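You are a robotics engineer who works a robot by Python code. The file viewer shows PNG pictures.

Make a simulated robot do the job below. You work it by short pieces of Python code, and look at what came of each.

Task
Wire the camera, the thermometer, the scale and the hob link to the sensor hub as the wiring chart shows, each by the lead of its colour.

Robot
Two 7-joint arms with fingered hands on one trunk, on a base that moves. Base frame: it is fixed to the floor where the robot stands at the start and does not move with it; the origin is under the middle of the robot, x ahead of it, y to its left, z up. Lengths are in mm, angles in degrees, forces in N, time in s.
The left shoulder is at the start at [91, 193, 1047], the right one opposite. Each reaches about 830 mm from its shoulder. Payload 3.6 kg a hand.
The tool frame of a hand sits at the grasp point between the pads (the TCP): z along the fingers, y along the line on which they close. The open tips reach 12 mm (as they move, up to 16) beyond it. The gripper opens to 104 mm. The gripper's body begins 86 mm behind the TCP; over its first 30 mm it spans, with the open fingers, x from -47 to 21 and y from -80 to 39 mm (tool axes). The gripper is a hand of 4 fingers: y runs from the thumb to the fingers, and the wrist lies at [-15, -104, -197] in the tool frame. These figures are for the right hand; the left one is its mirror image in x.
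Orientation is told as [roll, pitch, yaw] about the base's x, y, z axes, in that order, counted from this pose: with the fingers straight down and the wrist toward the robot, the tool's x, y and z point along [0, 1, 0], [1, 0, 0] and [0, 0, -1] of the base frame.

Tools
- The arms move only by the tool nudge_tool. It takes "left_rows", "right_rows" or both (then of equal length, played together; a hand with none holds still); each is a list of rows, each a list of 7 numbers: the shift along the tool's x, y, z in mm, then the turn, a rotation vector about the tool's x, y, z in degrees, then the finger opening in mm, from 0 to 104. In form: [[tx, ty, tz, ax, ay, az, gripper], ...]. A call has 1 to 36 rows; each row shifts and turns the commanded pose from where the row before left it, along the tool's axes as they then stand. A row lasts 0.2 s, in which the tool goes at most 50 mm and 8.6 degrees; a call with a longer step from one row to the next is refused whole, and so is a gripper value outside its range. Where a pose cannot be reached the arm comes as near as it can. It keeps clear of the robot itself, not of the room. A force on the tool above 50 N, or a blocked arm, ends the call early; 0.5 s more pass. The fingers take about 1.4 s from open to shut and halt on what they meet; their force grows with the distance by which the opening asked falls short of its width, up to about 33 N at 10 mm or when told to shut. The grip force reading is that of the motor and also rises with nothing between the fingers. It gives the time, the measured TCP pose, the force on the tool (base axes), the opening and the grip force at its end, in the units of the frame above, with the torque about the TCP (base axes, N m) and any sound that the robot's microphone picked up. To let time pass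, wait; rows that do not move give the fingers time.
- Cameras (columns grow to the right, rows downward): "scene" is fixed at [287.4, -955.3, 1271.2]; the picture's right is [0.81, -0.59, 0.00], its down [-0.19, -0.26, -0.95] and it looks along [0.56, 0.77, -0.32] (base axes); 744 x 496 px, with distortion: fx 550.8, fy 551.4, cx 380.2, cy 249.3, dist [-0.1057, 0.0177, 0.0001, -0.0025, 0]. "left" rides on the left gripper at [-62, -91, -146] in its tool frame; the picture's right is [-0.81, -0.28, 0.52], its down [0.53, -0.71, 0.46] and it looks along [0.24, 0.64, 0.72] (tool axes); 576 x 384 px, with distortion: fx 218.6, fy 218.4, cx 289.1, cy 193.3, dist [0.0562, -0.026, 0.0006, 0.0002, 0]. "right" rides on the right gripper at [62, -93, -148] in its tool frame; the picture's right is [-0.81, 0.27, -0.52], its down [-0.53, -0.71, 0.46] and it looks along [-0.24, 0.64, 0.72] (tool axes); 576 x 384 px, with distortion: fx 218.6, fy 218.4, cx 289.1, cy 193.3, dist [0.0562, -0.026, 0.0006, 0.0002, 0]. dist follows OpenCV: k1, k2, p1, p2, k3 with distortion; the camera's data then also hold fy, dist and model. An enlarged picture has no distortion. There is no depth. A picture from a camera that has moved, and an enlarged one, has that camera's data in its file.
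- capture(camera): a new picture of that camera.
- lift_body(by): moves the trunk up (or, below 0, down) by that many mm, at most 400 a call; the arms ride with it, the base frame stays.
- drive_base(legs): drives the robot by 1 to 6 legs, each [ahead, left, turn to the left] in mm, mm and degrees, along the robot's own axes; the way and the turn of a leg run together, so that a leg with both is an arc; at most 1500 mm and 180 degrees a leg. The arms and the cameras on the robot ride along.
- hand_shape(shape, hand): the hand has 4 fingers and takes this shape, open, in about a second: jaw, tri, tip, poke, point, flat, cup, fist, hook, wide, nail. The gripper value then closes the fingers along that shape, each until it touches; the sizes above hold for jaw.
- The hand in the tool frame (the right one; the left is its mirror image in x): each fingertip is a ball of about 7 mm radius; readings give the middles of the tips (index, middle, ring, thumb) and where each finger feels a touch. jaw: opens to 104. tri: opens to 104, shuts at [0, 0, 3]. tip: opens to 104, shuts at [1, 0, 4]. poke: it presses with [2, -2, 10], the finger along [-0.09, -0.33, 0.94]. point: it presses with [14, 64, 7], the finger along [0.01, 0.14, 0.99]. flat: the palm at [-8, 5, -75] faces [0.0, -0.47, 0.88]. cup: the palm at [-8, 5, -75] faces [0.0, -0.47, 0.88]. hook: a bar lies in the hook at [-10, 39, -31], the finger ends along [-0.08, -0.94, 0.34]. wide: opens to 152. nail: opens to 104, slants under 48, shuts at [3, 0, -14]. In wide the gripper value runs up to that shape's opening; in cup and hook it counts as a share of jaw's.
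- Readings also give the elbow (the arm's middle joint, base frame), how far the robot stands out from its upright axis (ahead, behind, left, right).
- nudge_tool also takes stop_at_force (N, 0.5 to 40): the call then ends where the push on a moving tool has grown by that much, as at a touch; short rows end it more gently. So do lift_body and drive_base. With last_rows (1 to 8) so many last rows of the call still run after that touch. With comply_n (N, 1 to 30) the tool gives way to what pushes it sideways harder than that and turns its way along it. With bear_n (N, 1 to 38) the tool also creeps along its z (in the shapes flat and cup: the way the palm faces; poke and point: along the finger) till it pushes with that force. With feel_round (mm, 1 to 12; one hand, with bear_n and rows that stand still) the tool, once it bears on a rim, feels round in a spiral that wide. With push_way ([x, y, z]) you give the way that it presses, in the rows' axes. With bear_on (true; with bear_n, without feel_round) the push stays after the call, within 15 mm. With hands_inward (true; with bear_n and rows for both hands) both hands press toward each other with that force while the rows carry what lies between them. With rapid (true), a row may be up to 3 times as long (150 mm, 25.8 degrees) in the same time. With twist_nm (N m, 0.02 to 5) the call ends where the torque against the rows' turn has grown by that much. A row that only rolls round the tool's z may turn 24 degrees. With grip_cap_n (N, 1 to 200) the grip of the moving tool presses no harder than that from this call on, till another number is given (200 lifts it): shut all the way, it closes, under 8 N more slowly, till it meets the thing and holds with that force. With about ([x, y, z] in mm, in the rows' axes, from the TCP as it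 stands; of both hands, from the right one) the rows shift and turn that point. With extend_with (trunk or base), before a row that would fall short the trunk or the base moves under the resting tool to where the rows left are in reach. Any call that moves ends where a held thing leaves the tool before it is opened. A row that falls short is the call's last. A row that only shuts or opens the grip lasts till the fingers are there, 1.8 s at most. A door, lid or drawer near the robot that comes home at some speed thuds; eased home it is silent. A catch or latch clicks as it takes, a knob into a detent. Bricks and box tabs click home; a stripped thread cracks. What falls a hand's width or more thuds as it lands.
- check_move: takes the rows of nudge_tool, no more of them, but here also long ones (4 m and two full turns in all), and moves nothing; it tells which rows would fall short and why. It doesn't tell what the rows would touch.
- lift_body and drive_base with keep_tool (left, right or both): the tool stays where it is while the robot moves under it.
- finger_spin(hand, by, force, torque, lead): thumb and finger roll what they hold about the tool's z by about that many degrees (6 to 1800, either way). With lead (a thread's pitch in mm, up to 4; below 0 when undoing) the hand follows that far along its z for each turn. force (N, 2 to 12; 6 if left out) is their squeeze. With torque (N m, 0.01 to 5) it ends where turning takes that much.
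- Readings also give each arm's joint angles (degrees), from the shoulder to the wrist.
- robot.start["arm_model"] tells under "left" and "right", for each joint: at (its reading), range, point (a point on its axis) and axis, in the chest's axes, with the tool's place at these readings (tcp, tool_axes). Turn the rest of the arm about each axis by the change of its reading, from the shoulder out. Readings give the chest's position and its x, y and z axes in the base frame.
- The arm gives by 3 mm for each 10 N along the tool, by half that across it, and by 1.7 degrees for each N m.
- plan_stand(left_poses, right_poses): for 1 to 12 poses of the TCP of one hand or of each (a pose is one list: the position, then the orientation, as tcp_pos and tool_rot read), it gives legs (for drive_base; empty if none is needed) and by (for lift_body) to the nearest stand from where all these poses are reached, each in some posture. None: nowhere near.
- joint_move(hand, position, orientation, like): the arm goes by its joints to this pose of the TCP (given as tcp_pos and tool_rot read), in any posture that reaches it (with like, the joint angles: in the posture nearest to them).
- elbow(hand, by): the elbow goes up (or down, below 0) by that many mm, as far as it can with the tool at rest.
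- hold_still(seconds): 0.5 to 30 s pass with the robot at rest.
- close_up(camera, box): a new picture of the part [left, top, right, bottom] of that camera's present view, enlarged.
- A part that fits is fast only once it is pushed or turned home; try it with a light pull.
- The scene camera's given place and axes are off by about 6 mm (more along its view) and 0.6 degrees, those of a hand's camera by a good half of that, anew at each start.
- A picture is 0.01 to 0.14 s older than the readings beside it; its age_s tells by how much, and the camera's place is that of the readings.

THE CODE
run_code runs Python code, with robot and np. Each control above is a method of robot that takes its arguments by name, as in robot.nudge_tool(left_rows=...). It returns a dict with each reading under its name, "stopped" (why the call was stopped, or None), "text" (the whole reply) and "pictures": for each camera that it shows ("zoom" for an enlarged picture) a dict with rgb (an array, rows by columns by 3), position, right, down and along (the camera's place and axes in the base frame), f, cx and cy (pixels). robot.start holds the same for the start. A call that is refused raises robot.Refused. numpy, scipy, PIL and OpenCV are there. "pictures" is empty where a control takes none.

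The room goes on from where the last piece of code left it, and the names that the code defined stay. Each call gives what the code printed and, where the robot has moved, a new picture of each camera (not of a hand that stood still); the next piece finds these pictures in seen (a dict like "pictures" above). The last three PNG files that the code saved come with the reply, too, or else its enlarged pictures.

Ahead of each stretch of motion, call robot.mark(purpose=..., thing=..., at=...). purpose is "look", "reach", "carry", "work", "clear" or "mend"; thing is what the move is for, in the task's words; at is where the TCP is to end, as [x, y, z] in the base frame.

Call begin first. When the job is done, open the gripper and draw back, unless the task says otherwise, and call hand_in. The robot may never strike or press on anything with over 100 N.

Request:
begin()

```text
The code runs in /workdir/runs/start0.
time: 0.0
left_tcp_pos: [546.2, -19.6, 1058.1]
left_tool_rot: [0.0, 0.0, -0.1]
left_wrist_force: [0.5, 0.1, 0.4]
left_wrist_torque: [0.0, -0.05, -0.03]
left_width: 103.8
left_grip_force: 0.0
left_shape: jaw
left_fingertips: [[-5.7, 57.8, 3.2], [10.3, 59.4, 3.9], [27.9, 59.6, 0.0], [0.0, -59.6, 1.7]]
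left_joint angles: [130.0, 10.8, -55.6, 93.4, 56.3, -115.2, 65.0]
left_elbow: [401.5, 226.4, 1088.5]
right_tcp_pos: [428.8, -398.1, 1129.8]
right_tool_rot: [0.0, 0.0, 0.0]
right_wrist_force: [-0.9, 0.4, 0.1]
right_wrist_torque: [0.02, 0.02, 0.04]
right_width: 103.5
right_grip_force: 0.0
right_shape: jaw
right_fingertips: [[5.7, 57.8, 3.7], [-11.3, 59.5, 3.8], [-28.6, 59.0, 0.0], [0.4, -59.5, 2.1]]
right_joint angles: [42.2, 106.7, 33.8, 101.5, 104.6, -89.5, 20.4]
right_elbow: [104.7, -486.2, 1155.8]
trunk travel left (down, up): [-275.0, 261.0]
robot x, y, heading: [1.7, 0.4, 0.0]
stands out: [623.0, 288.0, 296.0, 556.0]
chest position: [74.5, -0.6, 1058.8]
chest axes: [[0.8142, 0.0, -0.5806], [0.0, 1.0, 0.0], [0.5806, 0.0, 0.8142]]
at 0 s; pictures: scene, right, left
```

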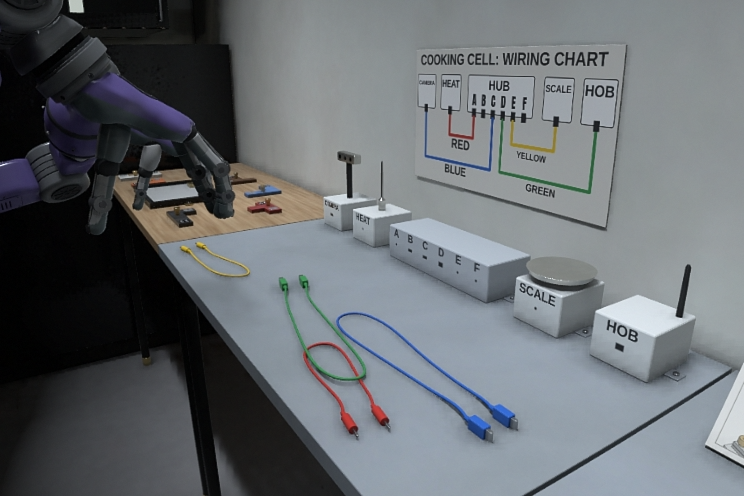

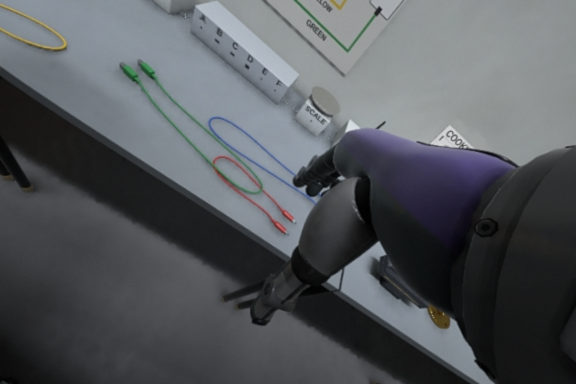

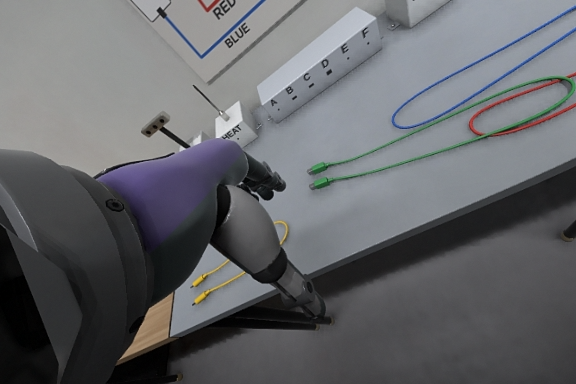

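```python
from PIL import Image
import json, cv2
print(robot.start.keys())
for k,v in robot.start['pictures'].items():
    print(k,{a:(b if a!='rgb' else b.shape) for a,b in v.items()})
print(robot.start['arm_model'])
r=robot.close_up(camera='scene',box=[400,30,640,240])
print(r['text'])
r=robot.close_up(camera='scene',box=[310,140,550,320])
r=robot.close_up(camera='scene',box=[490,230,730,400])
```

```text
dict_keys(['stopped', 'text', 'time', 'left_tcp_pos', 'left_tool_rot', 'left_wrist_force', 'left_wrist_torque', 'left_width', 'left_grip_force', 'left_shape', 'left_fingertips', 'left_joint angles', 'left_elbow', 'right_tcp_pos', 'right_tool_rot', 'right_wrist_force', 'right_wrist_torque', 'right_width', 'right_grip_force', 'right_shape', 'right_fingertips', 'right_joint angles', 'right_elbow', 'trunk travel left (down, up)', 'robot x, y, heading', 'stands out', 'chest position', 'chest axes', 'pictures', 'arm_model'])
scene {'position': array([ 287.4, -955.3, 1271.2]), 'right': array([ 0.809 , -0.5878,  0.    ]), 'down': array([-0.1871, -0.2575, -0.948 ]), 'along': array([ 0.5573,  0.7669, -0.3182]), 'f': 550.8, 'cx': 380.2, 'cy': 249.3, 'fy': 551.4, 'dist': array([-1.057e-01,  1.770e-02,  1.000e-04, -2.500e-03,  0.000e+00]), 'model': 'radial', 'age_s': 0.036, 'rgb': (496, 744, 3)}
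right {'position': array([ 336. , -336.1, 1275.5]), 'right': array([ 0.2749, -0.8096,  0.5186]), 'down': array([-0.7135, -0.5334, -0.4543]), 'along': array([ 0.6443, -0.2452, -0.7243]), 'f': 218.6, 'cx': 289.1, 'cy': 193.3, 'fy': 218.4, 'dist': array([ 0.0562, -0.026 ,  0.0006,  0.0002,  0.    ]), 'model': 'radial', 'age_s': 0.033, 'rgb': (384, 576, 3)}
left {'position': array([ 455.3,  -81.3, 1204.4]), 'right': array([-0.275 , -0.8103, -0.5175]), 'down': array([-0.7132,  0.5329, -0.4553]), 'along': array([ 0.6448,  0.2438, -0.7245]), 'f': 218.6, 'cx': 289.1, 'cy': 193.3, 'fy': 218.4, 'dist': array([ 0.0562, -0.026 ,  0.0006,  0.0002,  0.    ]), 'model': 'radial', 'age_s': 0.056, 'rgb': (384, 576, 3)}
{'left': {'at': [130.03, 10.75, -55.58, 93.44, 56.26, -115.17, 64.99], 'range': [[-66.0, 170.0], [-23.0, 147.0], [-147.0, 147.0], [2.0, 144.0], [-164.0, 164.0], [-115.0, 115.0], [-172.0, 172.0]], 'point': [[20.0, 124.6, 0.0], [20.0, 192.6, 0.0], [90.4, 210.1, 59.1], [247.6, 227.2, 212.6], [242.3, 155.6, 277.4], [185.4, -5.0, 373.9], [237.8, -5.0, 357.4]], 'axis': [[0.0, -1.0, 0.0], [-0.6431, 0.0, 0.7657], [-0.7523, -0.1865, -0.6319], [0.6113, -0.5553, -0.5639], [0.2904, 0.8202, -0.4929], [-0.2726, -0.4228, -0.8642], [-0.9537, -0.0001, 0.3009]], 'slides': [False, False, False, False, False, False, False], 'tcp': [385.0, -20.0, 274.0], 'tool_axes': [[-0.0001, 1.0, 0.0], [0.8142, 0.0001, 0.5805], [0.5805, 0.0, -0.8142]]}, 'right': {'at': [42.19, 106.75, 33.82, 101.54, 104.57, -89.45, 20.44], 'range': [[-66.0, 170.0], [-23.0, 147.0], [-147.0, 147.0], [2.0, 144.0], [-164.0, 164.0], [-115.0, 115.0], [-172.0, 172.0]], 'point': [[20.0, -124.6, 0.0], [20.0, -192.6, 0.0], [1.9, -282.2, 20.0], [-32.9, -486.7, 94.4], [-10.1, -481.0, 188.2], [46.9, -412.7, 362.6], [99.4, -412.7, 346.1]],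 'axis': [[0.0, -1.0, 0.0], [-0.7409, 0.0, -0.6716], [-0.1935, -0.9576, 0.2135], [-0.9467, 0.2394, 0.2156], [0.2911, 0.3487, 0.8909], [0.1045, -0.9372, 0.3327], [0.9537, -0.0004, -0.3007]], 'slides': [False, False, False, False, False, False, False], 'tcp': [246.5, -397.8, 262.7], 'tool_axes': [[0.0005, 1.0, 0.0003], [0.8141, -0.0006, 0.5807], [0.5807, 0.0, -0.8141]]}}
2.28 times; it has an f, cx and cy of its own
at 0 s; pictures: 002_zoom.png, 003_zoom.png, 004_zoom.png
```

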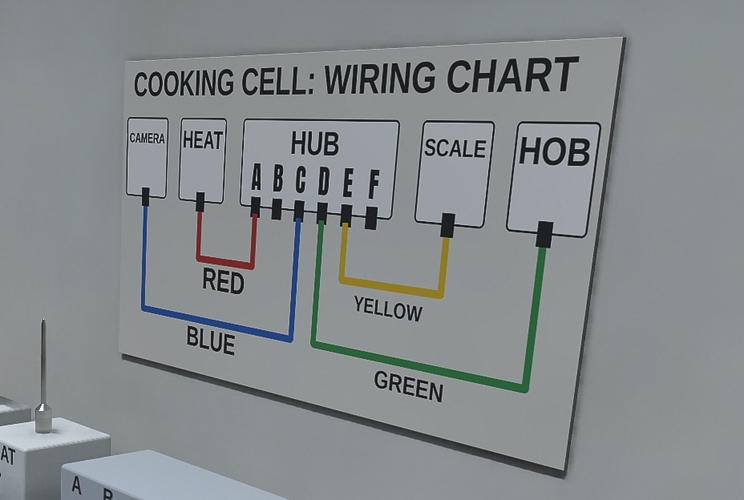

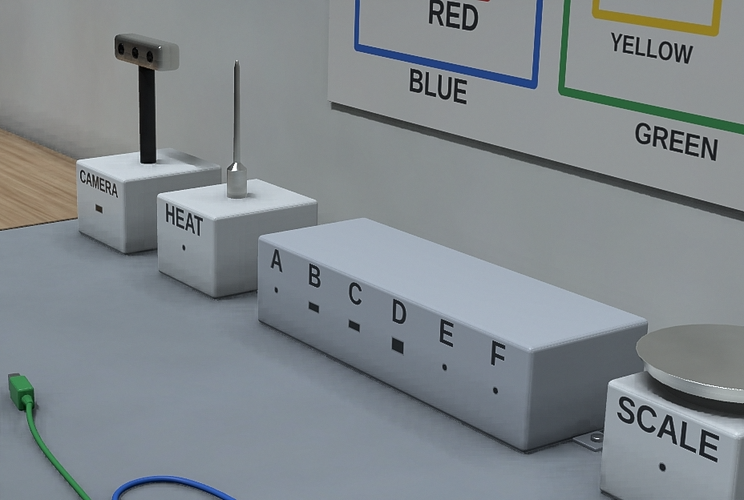

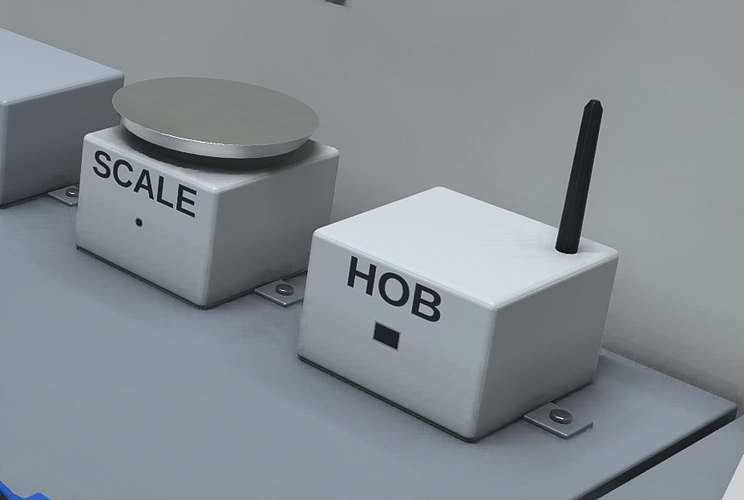

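```python
Z={}
def zoom(cam,box,name=None):
    r=robot.close_up(camera=cam,box=box)
    p=r['pictures']['zoom']
    if name: Z[name]=p
    return p
p=zoom('scene',[430,380,550,460],'s_blue')
print({a:(b if a!='rgb' else b.shape) for a,b in p.items()})
zoom('scene',[310,380,430,460],'s_red')
zoom('scene',[245,255,335,315],'s_green');
```

```text
{'position': array([ 287.4, -955.3, 1271.2]), 'right': array([ 0.809 , -0.5878,  0.    ]), 'down': array([-0.1871, -0.2575, -0.948 ]), 'along': array([ 0.5573,  0.7669, -0.3182]), 'f': 3244.7, 'cx': -291.4, 'cy': -774.6, 'age_s': 0.036, 'rgb': (500, 744, 3)}
at 0 s; pictures: 005_zoom.png, 006_zoom.png, 007_zoom.png
```

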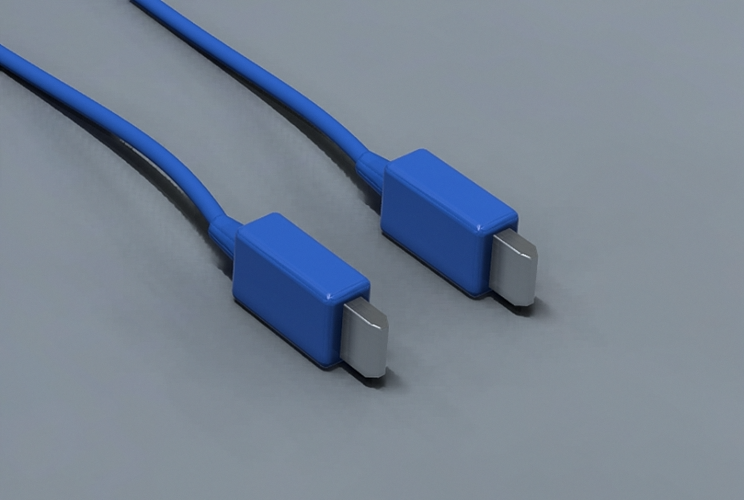

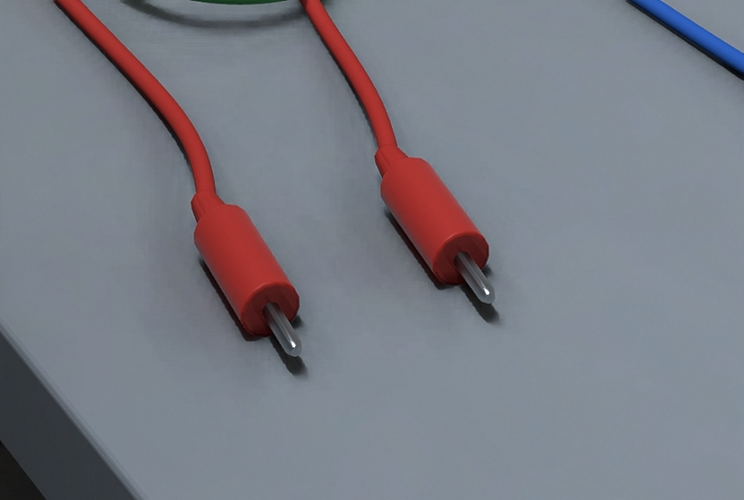

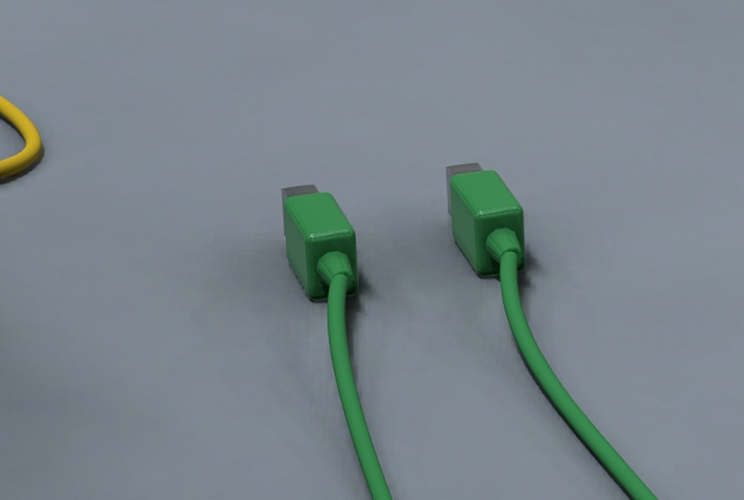

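```python
zoom('scene',[165,225,255,285],'s_yellow')
zoom('left',[170,220,290,320],'l_yellow')
zoom('left',[285,140,375,200],'l_green');
```

```text
at 0 s; pictures: 008_zoom.png, 009_zoom.png, 010_zoom.png
```

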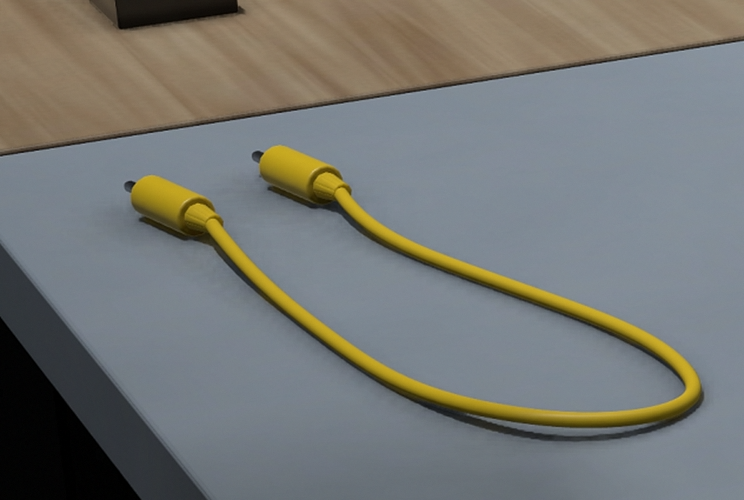

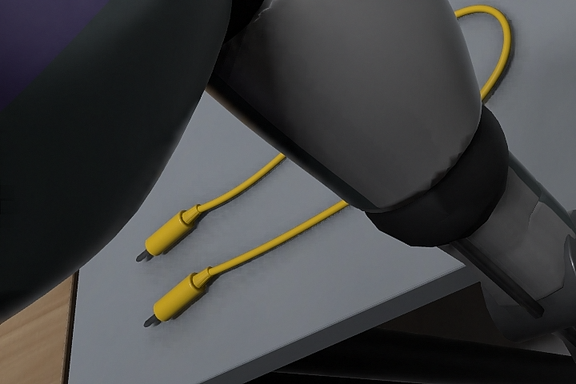

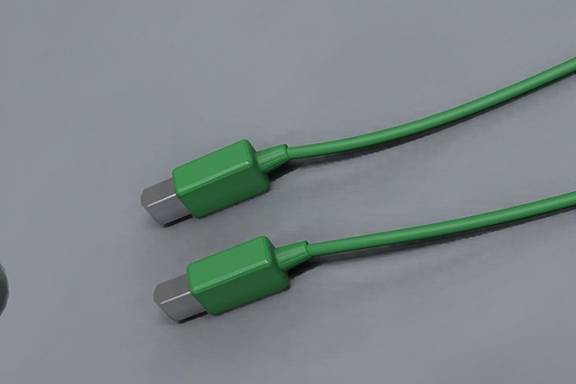

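```python
S0=robot.start['pictures']
zoom('scene',[385,220,505,300],'s_hub')
zoom('left',[255,10,390,125],'l_hub')
zoom('right',[185,0,305,105],'r_hub');
```

```text
at 0 s; pictures: 011_zoom.png, 012_zoom.png, 013_zoom.png
```

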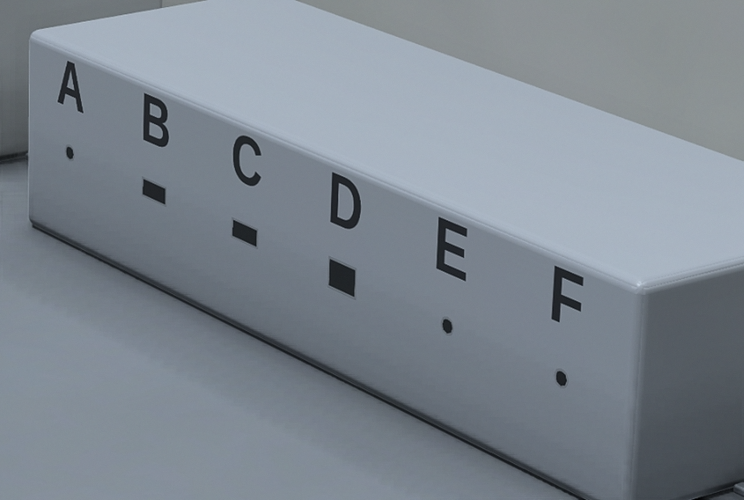

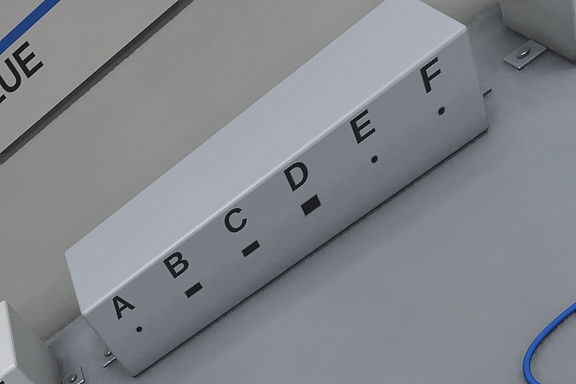

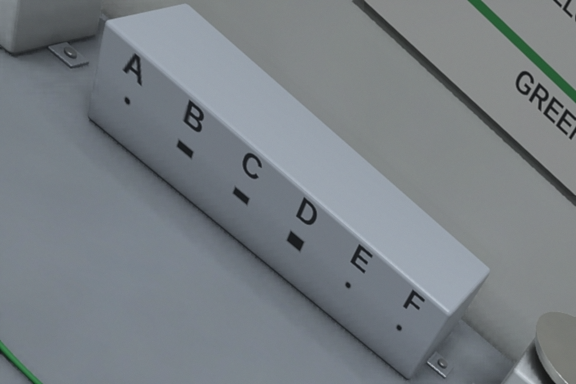

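```python
zoom('scene',[315,190,405,250],'s_camheat')
zoom('scene',[505,275,595,335],'s_scale')
zoom('scene',[580,305,700,385],'s_hob');
```

```text
at 0 s; pictures: 014_zoom.png, 015_zoom.png, 016_zoom.png
```

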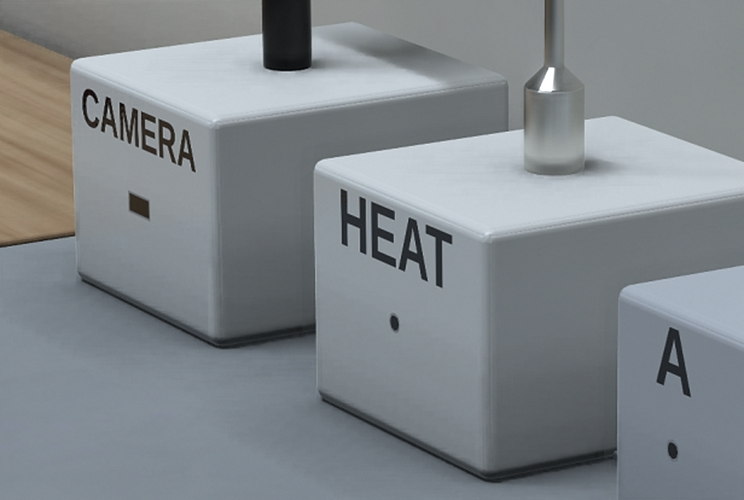

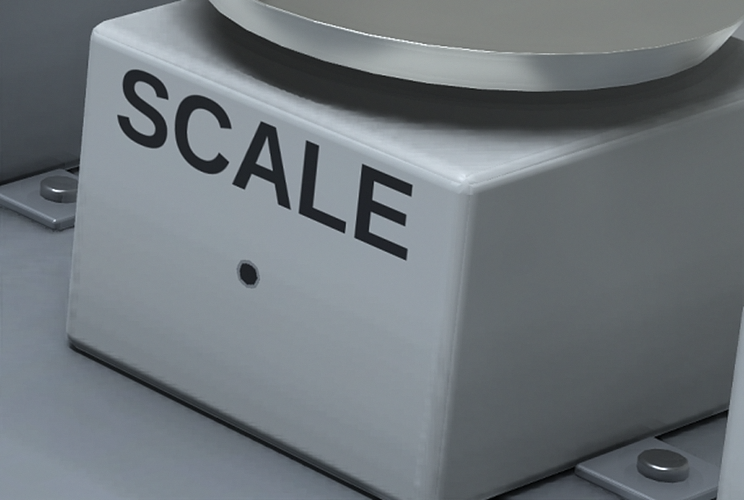

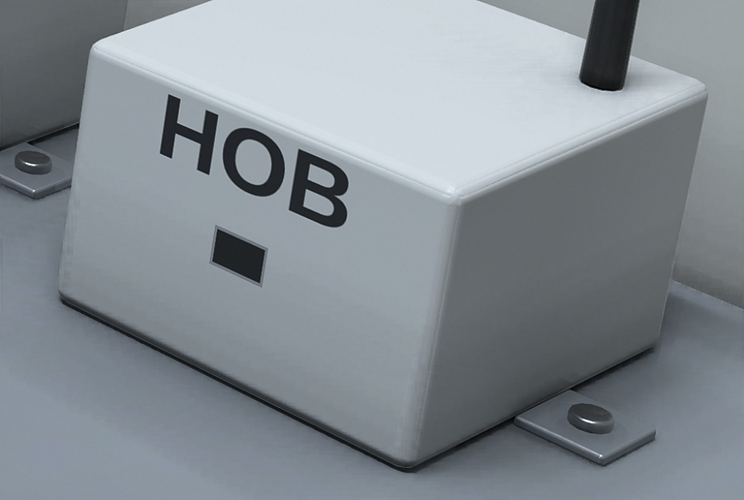

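```python
zoom('right',[108,45,168,90],'r_green')
zoom('right',[255,195,315,240],'r_red')
zoom('right',[285,80,375,150],'r_scale');
```

```text
at 0 s; pictures: 017_zoom.png, 018_zoom.png, 019_zoom.png
```

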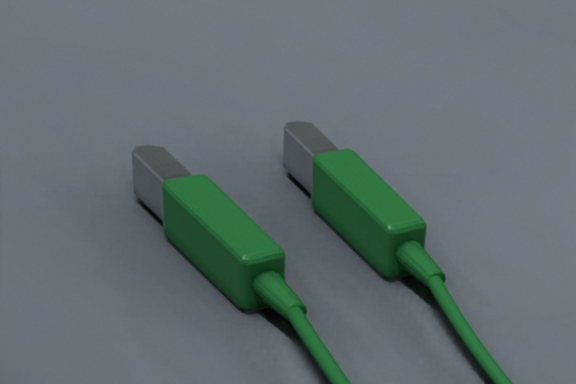

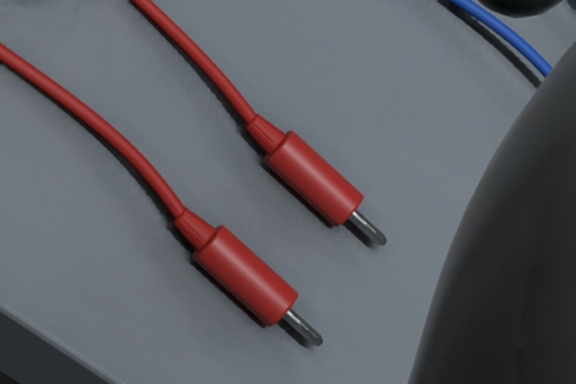

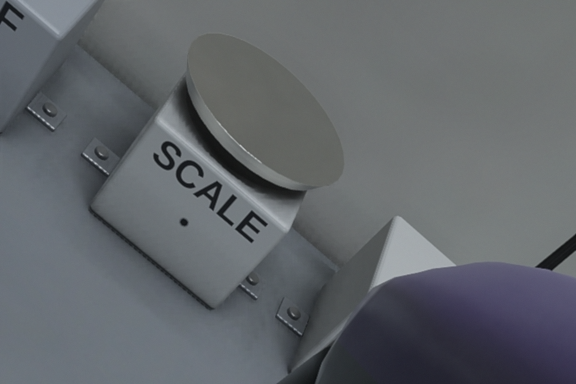

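```python
zoom('left',[185,95,275,155],'l_heat')
zoom('scene',[270,290,430,410],'s_cross')
zoom('left',[440,40,575,160],'l_cross');
```

```text
at 0 s; pictures: 020_zoom.png, 021_zoom.png, 022_zoom.png
```

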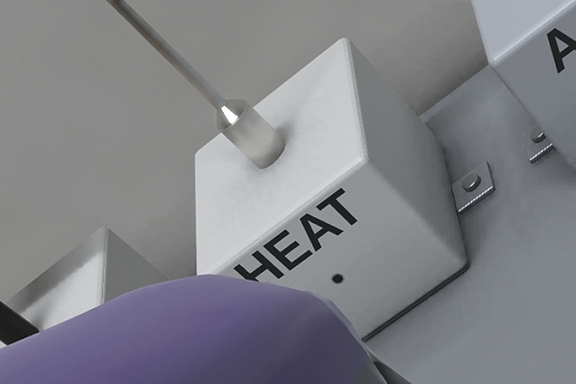

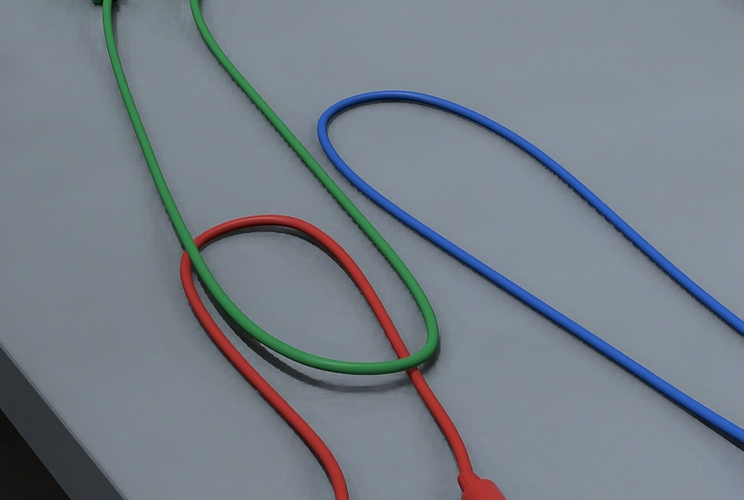

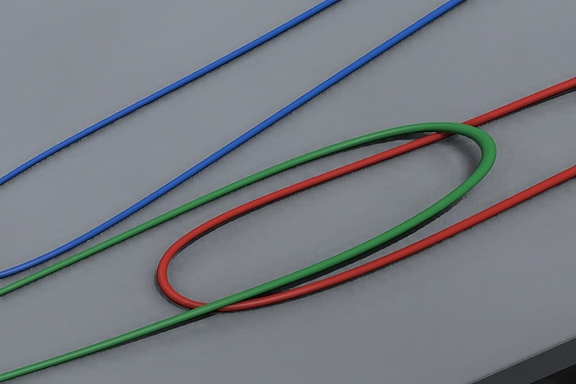

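```python
from scipy.optimize import least_squares
from scipy.spatial.transform import Rotation as Rot
from scipy import ndimage as ndi
np.set_printoptions(precision=2,suppress=True,linewidth=150)
def ray(p,uv):
    u,v=uv
    if 'dist' in p and p.get('dist') is not None:
        K=np.array([[p['f'],0,p['cx']],[0,p.get('fy',p['f']),p['cy']],[0,0,1]])
        x,y=cv2.undistortPoints(np.array([[[u,v]]],float),K,np.array(p['dist']))[0,0]
    else:
        x=(u-p['cx'])/p['f'];y=(v-p['cy'])/p['f']
    d=p['right']*x+p['down']*y+p['along']
    return np.array(p['position'],float),d/np.linalg.norm(d)
def proj(p,X):
    X=np.atleast_2d(X)-p['position']
    c=np.stack([X@p['right'],X@p['down'],X@p['along']],1)
    if 'dist' in p and p.get('dist') is not None:
        K=np.array([[p['f'],0,p['cx']],[0,p.get('fy',p['f']),p['cy']],[0,0,1]])
        return cv2.projectPoints(c,np.zeros(3),np.zeros(3),K,np.array(p['dist']))[0][:,0].squeeze()
    return np.stack([p['cx']+p['f']*c[:,0]/c[:,2],p['cy']+p['f']*c[:,1]/c[:,2]],1).squeeze()
def tri(obs):
    A=np.zeros((3,3));b=np.zeros(3);rs=[]
    for p,uv in obs:
        o,d=ray(p,uv);M=np.eye(3)-np.outer(d,d);A+=M;b+=M@o;rs.append((o,M))
    X=np.linalg.solve(A,b)
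    return X,[round(float(np.linalg.norm(M@(X-o))),1) for o,M in rs]
def onz(p,uv,z):
    o,d=ray(p,uv);return o+d*(z-o[2])/d[2]
def blob(p,uv,r=14,frac=0.5):
    g=p['rgb'].astype(float).mean(2)
    u,v=int(round(uv[0])),int(round(uv[1]))
    y0,x0=max(v-r,0),max(u-r,0)
    w=g[y0:v+r+1,x0:u+r+1]
    lo=g[v-1:v+2,u-1:u+2].min();hi=np.percentile(w,85)
    m=w<lo+(hi-lo)*frac
    lab,n=ndi.label(m);l=lab[v-y0,u-x0]
    if l==0: return None
    m=ndi.binary_dilation(lab==l,iterations=2)
    wt=np.clip((hi-w)/(hi-lo),0,1)*m
    wt=np.clip((wt-0.25)/0.5,0,1)
    cy,cx=ndi.center_of_mass(wt)
    return np.array([cx+x0,cy+y0])
OB={}
def add(n,img,uv,r=None):
    if r: 
        b=blob(Z[img],uv,r); uv=b
    OB.setdefault(n,[]).append((img,np.array(uv,float)))
for n,a,b,c in zip('ABCDEF',[(69,153),(154,191),(244,233),(342,277),(447,326),(561,378)],[(139,329),(193,290),(251,248),(310,205),(374,159),(441,110)],[(127,101),(185,149),(241,196),(295,241),(348,285),(399,328)]):
    add(n,'s_hub',a,24);add(n,'l_hub',b,14);add(n,'r_hub',c,14)
add('heat','s_camheat',(394,322),16);add('heat','l_heat',(337,278),12)
add('scale','s_scale',(248,273),22);add('scale','r_scale',(184,222),12)
add('cam','s_camheat',(139,206),22)
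add('hob','s_hob',(239,256),40)
for n,o in OB.items():
    if len(o)>1: print(n,*tri([(Z[i],uv) for i,uv in o]), [uv for i,uv in o])
for n in 'AF':
    o=OB[n]
    for i,j in [(0,1),(0,2),(1,2)]:
        print(n,i,j,*tri([(Z[o[k][0]],o[k][1]) for k in (i,j)]))
```

```text
A [1003.27  -37.05  896.87] [5.4, 3.1, 7.9] [array([ 69.3, 152.5]), array([138.73, 328.81]), array([126.81, 100.44])]
B [1001.26  -87.89  896.16] [5.2, 3.3, 8.1] [array([153.65, 191.2 ]), array([193.15, 289.51]), array([184.62, 148.71])]
C [ 999.18 -138.97  895.5 ] [5.0, 3.6, 8.2] [array([244.19, 232.72]), array([250.31, 248.19]), array([240.64, 195.46])]
D [ 997.01 -190.25  894.9 ] [4.8, 3.9, 8.3] [array([341.57, 277.32]), array([310.45, 204.66]), array([294.89, 240.7 ])]
E [ 994.8  -241.81  894.23] [4.6, 4.3, 8.4] [array([446.85, 325.73]), array([373.94, 158.9 ]), array([347.54, 284.72])]
F [ 992.47 -293.56  893.66] [4.4, 4.6, 8.5] [array([560.76, 378.02]), array([440.94, 110.48]), array([398.6 , 327.37])]
heat [1007.16  105.91  895.73] [2.3, 2.3] [array([394.07, 322.6 ]), array([337.31, 278.33])]
scale [ 979.4  -442.35  898.15] [5.5, 5.5] [array([247.76, 273.72]), array([183.48, 221.88])]
A 0 1 [1001.68  -34.49  893.8 ] [1.7, 1.7]
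A 0 2 [996.42 -44.23 901.63] [6.1, 6.1]
A 1 2 [1022.67  -33.1   888.95] [4.4, 4.4]
F 0 1 [ 991.28 -290.49  890.18] [0.3, 0.3]
F 0 2 [ 985.81 -298.33  899.29] [5.7, 5.7]
F 1 2 [1010.1  -296.92  885.76] [5.4, 5.4]
at 0 s; pictures: none, as the robot has not moved
```

```python
# more shared points
add('g1tip','s_green',(298,190));  # placeholder (not used in the fit)
del OB['g1tip']
add('hubBL','s_hub',(31,226));add('hubBL','l_hub',(135,377));add('hubBL','r_hub',(90,120))
add('hubTL','s_hub',(33,34));add('hubTL','l_hub',(82,316));add('hubTL','r_hub',(107,21))
add('hubTR','s_hub',(639,288));add('hubTR','l_hub',(465,28));add('hubTR','r_hub',(448,313))
add('r1tip','s_red',(294,349));add('r1tip','r_red',(317,341))
add('r2tip','s_red',(487,296));add('r2tip','r_red',(381,240))
add('g1boot','s_green',(340,280));add('g1boot','l_green',(308,249));add('g1boot','r_green',(296,312))
add('g2boot','s_green',(510,257));add('g2boot','l_green',(289,153));add('g2boot','r_green',(436,280))
add('r1boot','s_red',(205,198));add('r1boot','r_red',(181,213))
add('r2boot','s_red',(387,152));add('r2boot','r_red',(253,121))
add('y1boot','s_yellow',(213,224));add('y1boot','l_yellow',(210,272))
add('y2boot','s_yellow',(343,194));add('y2boot','l_yellow',(198,209))
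add('y1tip','s_yellow',(128,186));add('y1tip','l_yellow',(147,324))
add('y2tip','s_yellow',(256,156));add('y2tip','l_yellow',(139,259))
def adj(p,e):
    R=Rot.from_rotvec(np.radians(e[3:6])).as_matrix()
    q=dict(p);q['position']=p['position']+e[:3]
    for k in('right','down','along'): q[k]=R@p[k]
    return q
names=[n for n,o in OB.items() if len(o)>1]
X0=np.array([tri([(Z[i],uv) for i,uv in OB[n]])[0] for n in names])
ci={'s':0,'l':1,'r':2}
def res(x):
    E=x[:18].reshape(3,6);X=x[18:].reshape(-1,3);r=[]
    for n,P in zip(names,X):
        for i,uv in OB[n]:
            sig=0.5 if n in 'ABCDEF' or n in('heat','scale') else 2.5
            r+=list((proj(adj(Z[i],E[ci[i[0]]]),P)-uv)/sig)
    r+=list(E[0]/[4,4,4,.4,.4,.4]);r+=list(E[1]/[2.2,2.2,2.2,.25,.25,.25]);r+=list(E[2]/[2.2,2.2,2.2,.25,.25,.25])
    return np.array(r)
s=least_squares(res,np.r_[np.zeros(18),X0.ravel()])
E0=s.x[:18].reshape(3,6);print(E0,s.cost)
P0=dict(zip(names,s.x[18:].reshape(-1,3)))
for n in names: print(n,P0[n],[np.round(proj(adj(Z[i],E0[ci[i[0]]]),P0[n])-uv,1) for i,uv in OB[n]])
```

```text
[[ 5.42 -2.59 -1.3   0.03 -0.03 -0.58]
 [-1.49 -0.28  2.61 -0.28 -0.22  0.07]
 [-0.15  1.06 -2.21  0.07  0.28 -0.16]] 7.3496494141526085
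A [1024.02  -33.65  887.4 ] [array([-0. , -0.1]), array([-0. ,  0.2]), array([0.1, 0.1])]
B [1020.4   -86.44  887.5 ] [array([-0., -0.]), array([-0.1,  0.1]), array([0.1, 0.1])]
C [1016.81 -139.22  887.58] [array([-0., -0.]), array([-0. ,  0.1]), array([0.1, 0. ])]
D [1013.23 -191.94  887.67] [array([-0., -0.]), array([-0.,  0.]), array([0., 0.])]
E [1009.73 -244.71  887.65] [array([0., 0.]), array([ 0. , -0.1]), array([-0.1, -0.1])]
F [1006.22 -297.48  887.67] [array([0. , 0.1]), array([ 0.1, -0.2]), array([-0.2, -0.2])]
heat [1034.51  113.86  886.83] [array([-0.,  0.]), array([-0., -0.])]
scale [ 995.92 -445.44  888.  ] [array([ 0., -0.]), array([-0.,  0.])]
hubBL [1027.45   -6.9   851.02] [array([ 0.6, -0.8]), array([1.1, 0.6]), array([-1.1,  0.4])]
hubTL [1029.8    -3.96  924.38] [array([-0.1,  0.6]), array([-0.7, -1.5]), array([-0.7,  0.2])]
hubTR [1006.44 -325.87  925.14] [array([-0.1,  0.1]), array([-0.5, -0.3]), array([0.3, 0.3])]
r1tip [ 591.7  -510.46  858.15] [array([ 0.2, -0.2]), array([-0.2,  0.3])]
r2tip [ 631.5  -519.55  858.03] [array([ 0.3, -0.3]), array([-0.3,  0.5])]
g1boot [731.16 -62.6  861.37] [array([ 0.4, -0.1]), array([0.8, 0.7]), array([-0. , -0.6])]
g2boot [770.45 -73.03 860.89] [array([-0.4,  0.4]), array([-0.5, -0.7]), array([0.1, 0.2])]
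r1boot [ 603.66 -460.59  859.03] [array([ 0.3, -0.3]), array([-0.4,  0.5])]
r2boot [ 642.78 -470.11  859.19] [array([-0.2,  0.3]), array([ 0.3, -0.4])]
y1boot [656.72 278.05 858.56] [array([-0.,  0.]), array([-0. , -0.1])]
y2boot [697.91 287.07 857.09] [array([-0.1,  0.1]), array([-0.1, -0.2])]
y1tip [647.66 326.07 859.18] [array([ 0.2, -0.1]), array([0.2, 0.5])]
y2tip [688.26 334.06 858.55] [array([-0.,  0.]), array([-0. , -0.1])]
at 0 s; pictures: none, as the robot has not moved
```

```python
def toolR(rot):
    return Rot.from_euler('xyz',rot,degrees=True).as_matrix()@np.array([[0,1,0],[1,0,0],[0,0,-1.]]).T
p=zoom('scene',[30,40,300,260],'s_hand')
Rr=toolR(robot.start['right_tool_rot']);Tr=np.array(robot.start['right_tcp_pos'])
im=np.ascontiguousarray(cv2.resize(p['rgb'],None,fx=2,fy=2,interpolation=cv2.INTER_CUBIC))
im=np.clip(im.astype(float)**0.7*255**0.3,0,255).astype(np.uint8)
q=adj(p,E0[0])
for y in range(-100,101,20):
    a=proj(q,[Tr+Rr@[-28,y,-140],Tr+Rr@[-28,y,20]])*2
    cv2.line(im,tuple(a[0].astype(int)),tuple(a[1].astype(int)),(255,255,0),1);cv2.putText(im,str(y),tuple(a[1].astype(int)),0,0.5,(255,255,0))
for z in range(-140,21,20):
    a=proj(q,[Tr+Rr@[-28,-100,z],Tr+Rr@[-28,100,z]])*2
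    cv2.line(im,tuple(a[0].astype(int)),tuple(a[1].astype(int)),(255,255,0),1);cv2.putText(im,str(z),tuple(a[1].astype(int)),0,0.5,(255,255,0))
for t in robot.start['right_fingertips']:
    a=proj(q,Tr+Rr@t)*2;cv2.circle(im,tuple(a.astype(int)),4,(255,0,0),-1)
Image.fromarray(im).save('hand.png')
# leads' courses on the table
sc=adj(S0['scene'],E0[0])
def poly(p,pts,z=854):
    X=np.array([onz(p,uv,z) for uv in pts]);return X,np.linalg.norm(np.diff(X,axis=0),axis=1).sum()
X,L=poly(adj(Z['s_yellow'],E0[0]),[(213,224),(260,280),(330,340),(410,388),(500,413),(590,420),(660,412),(693,390),(675,360),(620,330),(520,290),(420,255),(370,228),(343,194)]);print('yellow',L,X[:,:2].T)
X,L=poly(sc,[(286,292),(289,310),(297,335),(308,356),(322,373),(340,379),(358,378),(365,372),(360,358),(343,337),(322,316),(309,299),(306,289)]);print('green',L,X[:,:2].T)
X,L=poly(sc,[(343,412),(338,398),(322,380),(309,365),(305,355),(311,347),(326,344),(341,350),(352,368),(363,386),(373,403)]);print('red',L,X[:,:2].T)
X,L=poly(sc,[(466,417),(455,404),(420,383),(380,357),(350,337),(338,325),(340,316),(354,313),(375,318),(400,336),(430,362),(460,385),(480,397),(490,406)]);print('blue',L,X[:,:2].T)
for uv in [(160,246),(250,372),(345,494),(735,370),(525,494),(322,219)]: print('table',onz(sc,uv,851))
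b=adj(Z['s_blue'],E0[0])
for z in (869,871,873):
  print(z,[onz(b,uv,z) for uv in [(238,226),(277,212),(369,283),(329,299)]])
print([onz(b,uv,851) for uv in [(234,297),(327,370)]])
```

```text
yellow 476.9793845711009 [[660.95 655.37 654.09 658.2  670.3  687.05 703.87 717.33 722.75 720.28 710.85 699.33 696.42 701.19]
 [292.09 235.35 175.74 127.38  95.82  77.19  71.81  81.68 105.6  136.42 183.78 229.37 261.28 296.76]]
green 722.4040137649348 [[ 731.75  697.59  662.64  643.05  634.96  647.06  668.85  686.01  702.99  719.29  732.55  750.98  770.45]
 [ -60.99 -138.42 -232.66 -303.26 -357.77 -386.46 -399.27 -391.96 -354.75 -282.81 -194.92 -116.79  -70.73]]
red 393.8960246678941 [[ 607.74  619.53  625.36  631.06  640.89  660.84  684.83  693.39  677.2   662.75  650.03]
 [-454.75 -424.46 -373.79 -327.33 -297.92 -281.37 -286.81 -317.1  -371.68 -420.29 -461.29]]
blue 726.7303583937678 [[ 725.18  733.88  730.28  728.86  728.39  736.15  757.92  784.5   802.37  795.36  779.31  770.92  771.54  766.79]
 [-556.54 -527.49 -461.37 -370.23 -289.52 -241.31 -213.59 -217.93 -256.51 -334.99 -426.63 -498.71 -536.14 -558.62]]
table [616.37 391.48 851.  ]
table [ 554.25 -290.01  851.  ]
table [ 532.42 -574.35  851.  ]
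table [1127.17 -726.9   851.  ]
table [ 681.39 -688.71  851.  ]
table [1067.32  365.26  851.  ]
869 [array([ 712.07, -573.13,  869.  ]), array([ 721.83, -574.54,  869.  ]), array([ 719.54, -601.61,  869.  ]), array([ 709.5 , -600.39,  869.  ])]
871 [array([ 709.98, -575.05,  871.  ]), array([ 719.69, -576.45,  871.  ]), array([ 717.42, -603.39,  871.  ]), array([ 707.43, -602.17,  871.  ])]
873 [array([ 707.89, -576.97,  873.  ]), array([ 717.55, -578.36,  873.  ]), array([ 715.29, -605.17,  873.  ]), array([ 705.35, -603.95,  873.  ])]
[array([ 713.08, -572.3 ,  851.  ]), array([ 711.38, -599.57,  851.  ])]
at 0 s; pictures: hand.png
```

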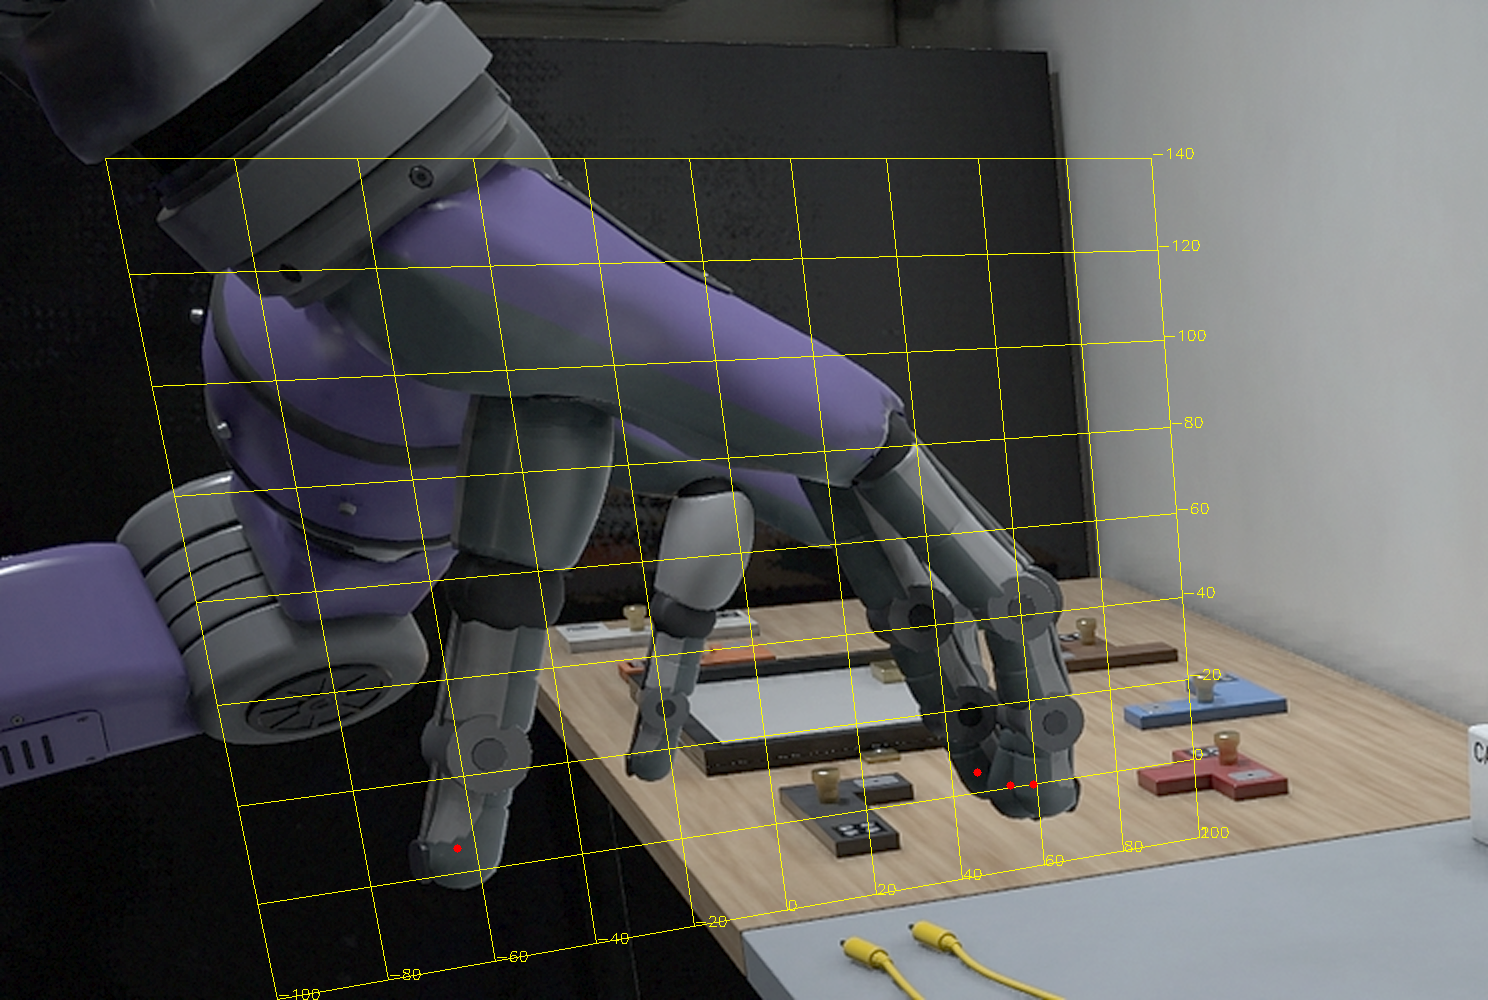

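```python
AM=robot.start['arm_model']
def fk(hand,q,full=False):
    m=AM[hand];R=np.eye(3);t=np.zeros(3);pts=[]
    for i in range(7):
        ax=np.array(m['axis'][i]);pt=np.array(m['point'][i])
        pts.append(R@pt+t)
        Ri=Rot.from_rotvec(ax/np.linalg.norm(ax)*np.radians(q[i]-m['at'][i])).as_matrix()
        t=t+R@(pt-Ri@pt);R=R@Ri
    P=R@np.array(m['tcp'])+t;T=R@np.array(m['tool_axes']).T
    return (P,T,np.array(pts)) if full else (P,T)
def chest(r): return np.array(r['chest position']),np.array(r['chest axes']).T
def ik(hand,P,T,C,q0,w=0.02):
    c,Rc=C;Pc=Rc.T@(P-c);Tc=Rc.T@T
    lo,hi=np.array(AM[hand]['range']).T;mid=(lo+hi)/2
    def f(q):
        p,t=fk(hand,q)
        return np.r_[p-Pc,np.degrees(Rot.from_matrix(t@Tc.T).as_rotvec())*3,w*(q-q0),3*((q-mid)/(hi-lo)*2)**4*0.3]
    s=least_squares(f,np.clip(q0,lo+.1,hi-.1),bounds=(lo,hi),max_nfev=60)
    return s.x,np.linalg.norm(s.fun[:6]),np.min(np.minimum(s.x-lo,hi-s.x))
def rpy(T): return Rot.from_matrix(T@np.array([[0,1,0],[1,0,0],[0,0,-1.]])).as_euler('xyz',degrees=True)
def gripR(hand,heading,th):
    # plug axis level at `heading` (deg from +X); plug tip on the index side; tool z leans th toward the tip
    a=np.array([np.cos(np.radians(heading)),np.sin(np.radians(heading)),0]);up=np.array([0,0,1.])
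    s,c=np.sin(np.radians(th)),np.cos(np.radians(th))
    z=a*s-up*c;x=(a*c+up*s)*(1 if hand=='right' else -1)
    return np.stack([x,np.cross(z,x),z],1)
C0=chest(robot.start)
for h in('left','right'):
    p,t=fk(h,robot.start[h+'_joint angles']);print(C0[0]+C0[1]@p)
def pose(P,T): return [float(v) for v in list(P)+list(rpy(T))]
tests={'y_pick':('right',[693,312,862],100),'E':('right',[995,-244,887],-4),'scale':('right',[981,-445,887],-4),'g_pick':('right',[790,-47,862],78),'D':('right',[998,-192,887],-4),'hob':('right',[970,-592,887],-4),
'b_pick':('left',[770,-595,862],-95),'C':('left',[1002,-139,887],-4),'cam':('left',[1030,262,887],-4),'r_pick':('left',[637,-495,862],-103),'A':('left',[1009,-33,887],-4),'heat':('left',[1019,114,887],-4)}
for n,(h,P,hd) in tests.items():
    r=robot.plan_stand(**{h+'_poses':[pose(P,gripR(h,hd,28))]})
    print(n,r['text'] if r else r)
```

```text
[ 547.22  -20.06 1057.92]
[ 427.58 -398.61 1129.32]
y_pick legs: [[150.0, 75.0, 0.0]]
by: 0.0
E legs: [[375.0, 0.0, 0.0]]
by: 0.0
scale legs: [[375.0, 0.0, 0.0]]
by: 0.0
g_pick legs: [[150.0, 0.0, 0.0]]
by: 0.0
D legs: [[375.0, 0.0, 0.0]]
by: 0.0
hob legs: [[375.0, -75.0, 0.0]]
by: 0.0
b_pick legs: [[300.0, -300.0, 0.0]]
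by: 0.0
C legs: [[375.0, -225.0, 0.0]]
by: 0.0
cam legs: [[375.0, 0.0, 0.0]]
by: 0.0
r_pick legs: [[150.0, -225.0, 0.0]]
by: 0.0
A legs: [[375.0, -150.0, 0.0]]
by: 0.0
heat legs: [[375.0, 0.0, 0.0]]
by: 0.0
at 0 s; pictures: scene
```

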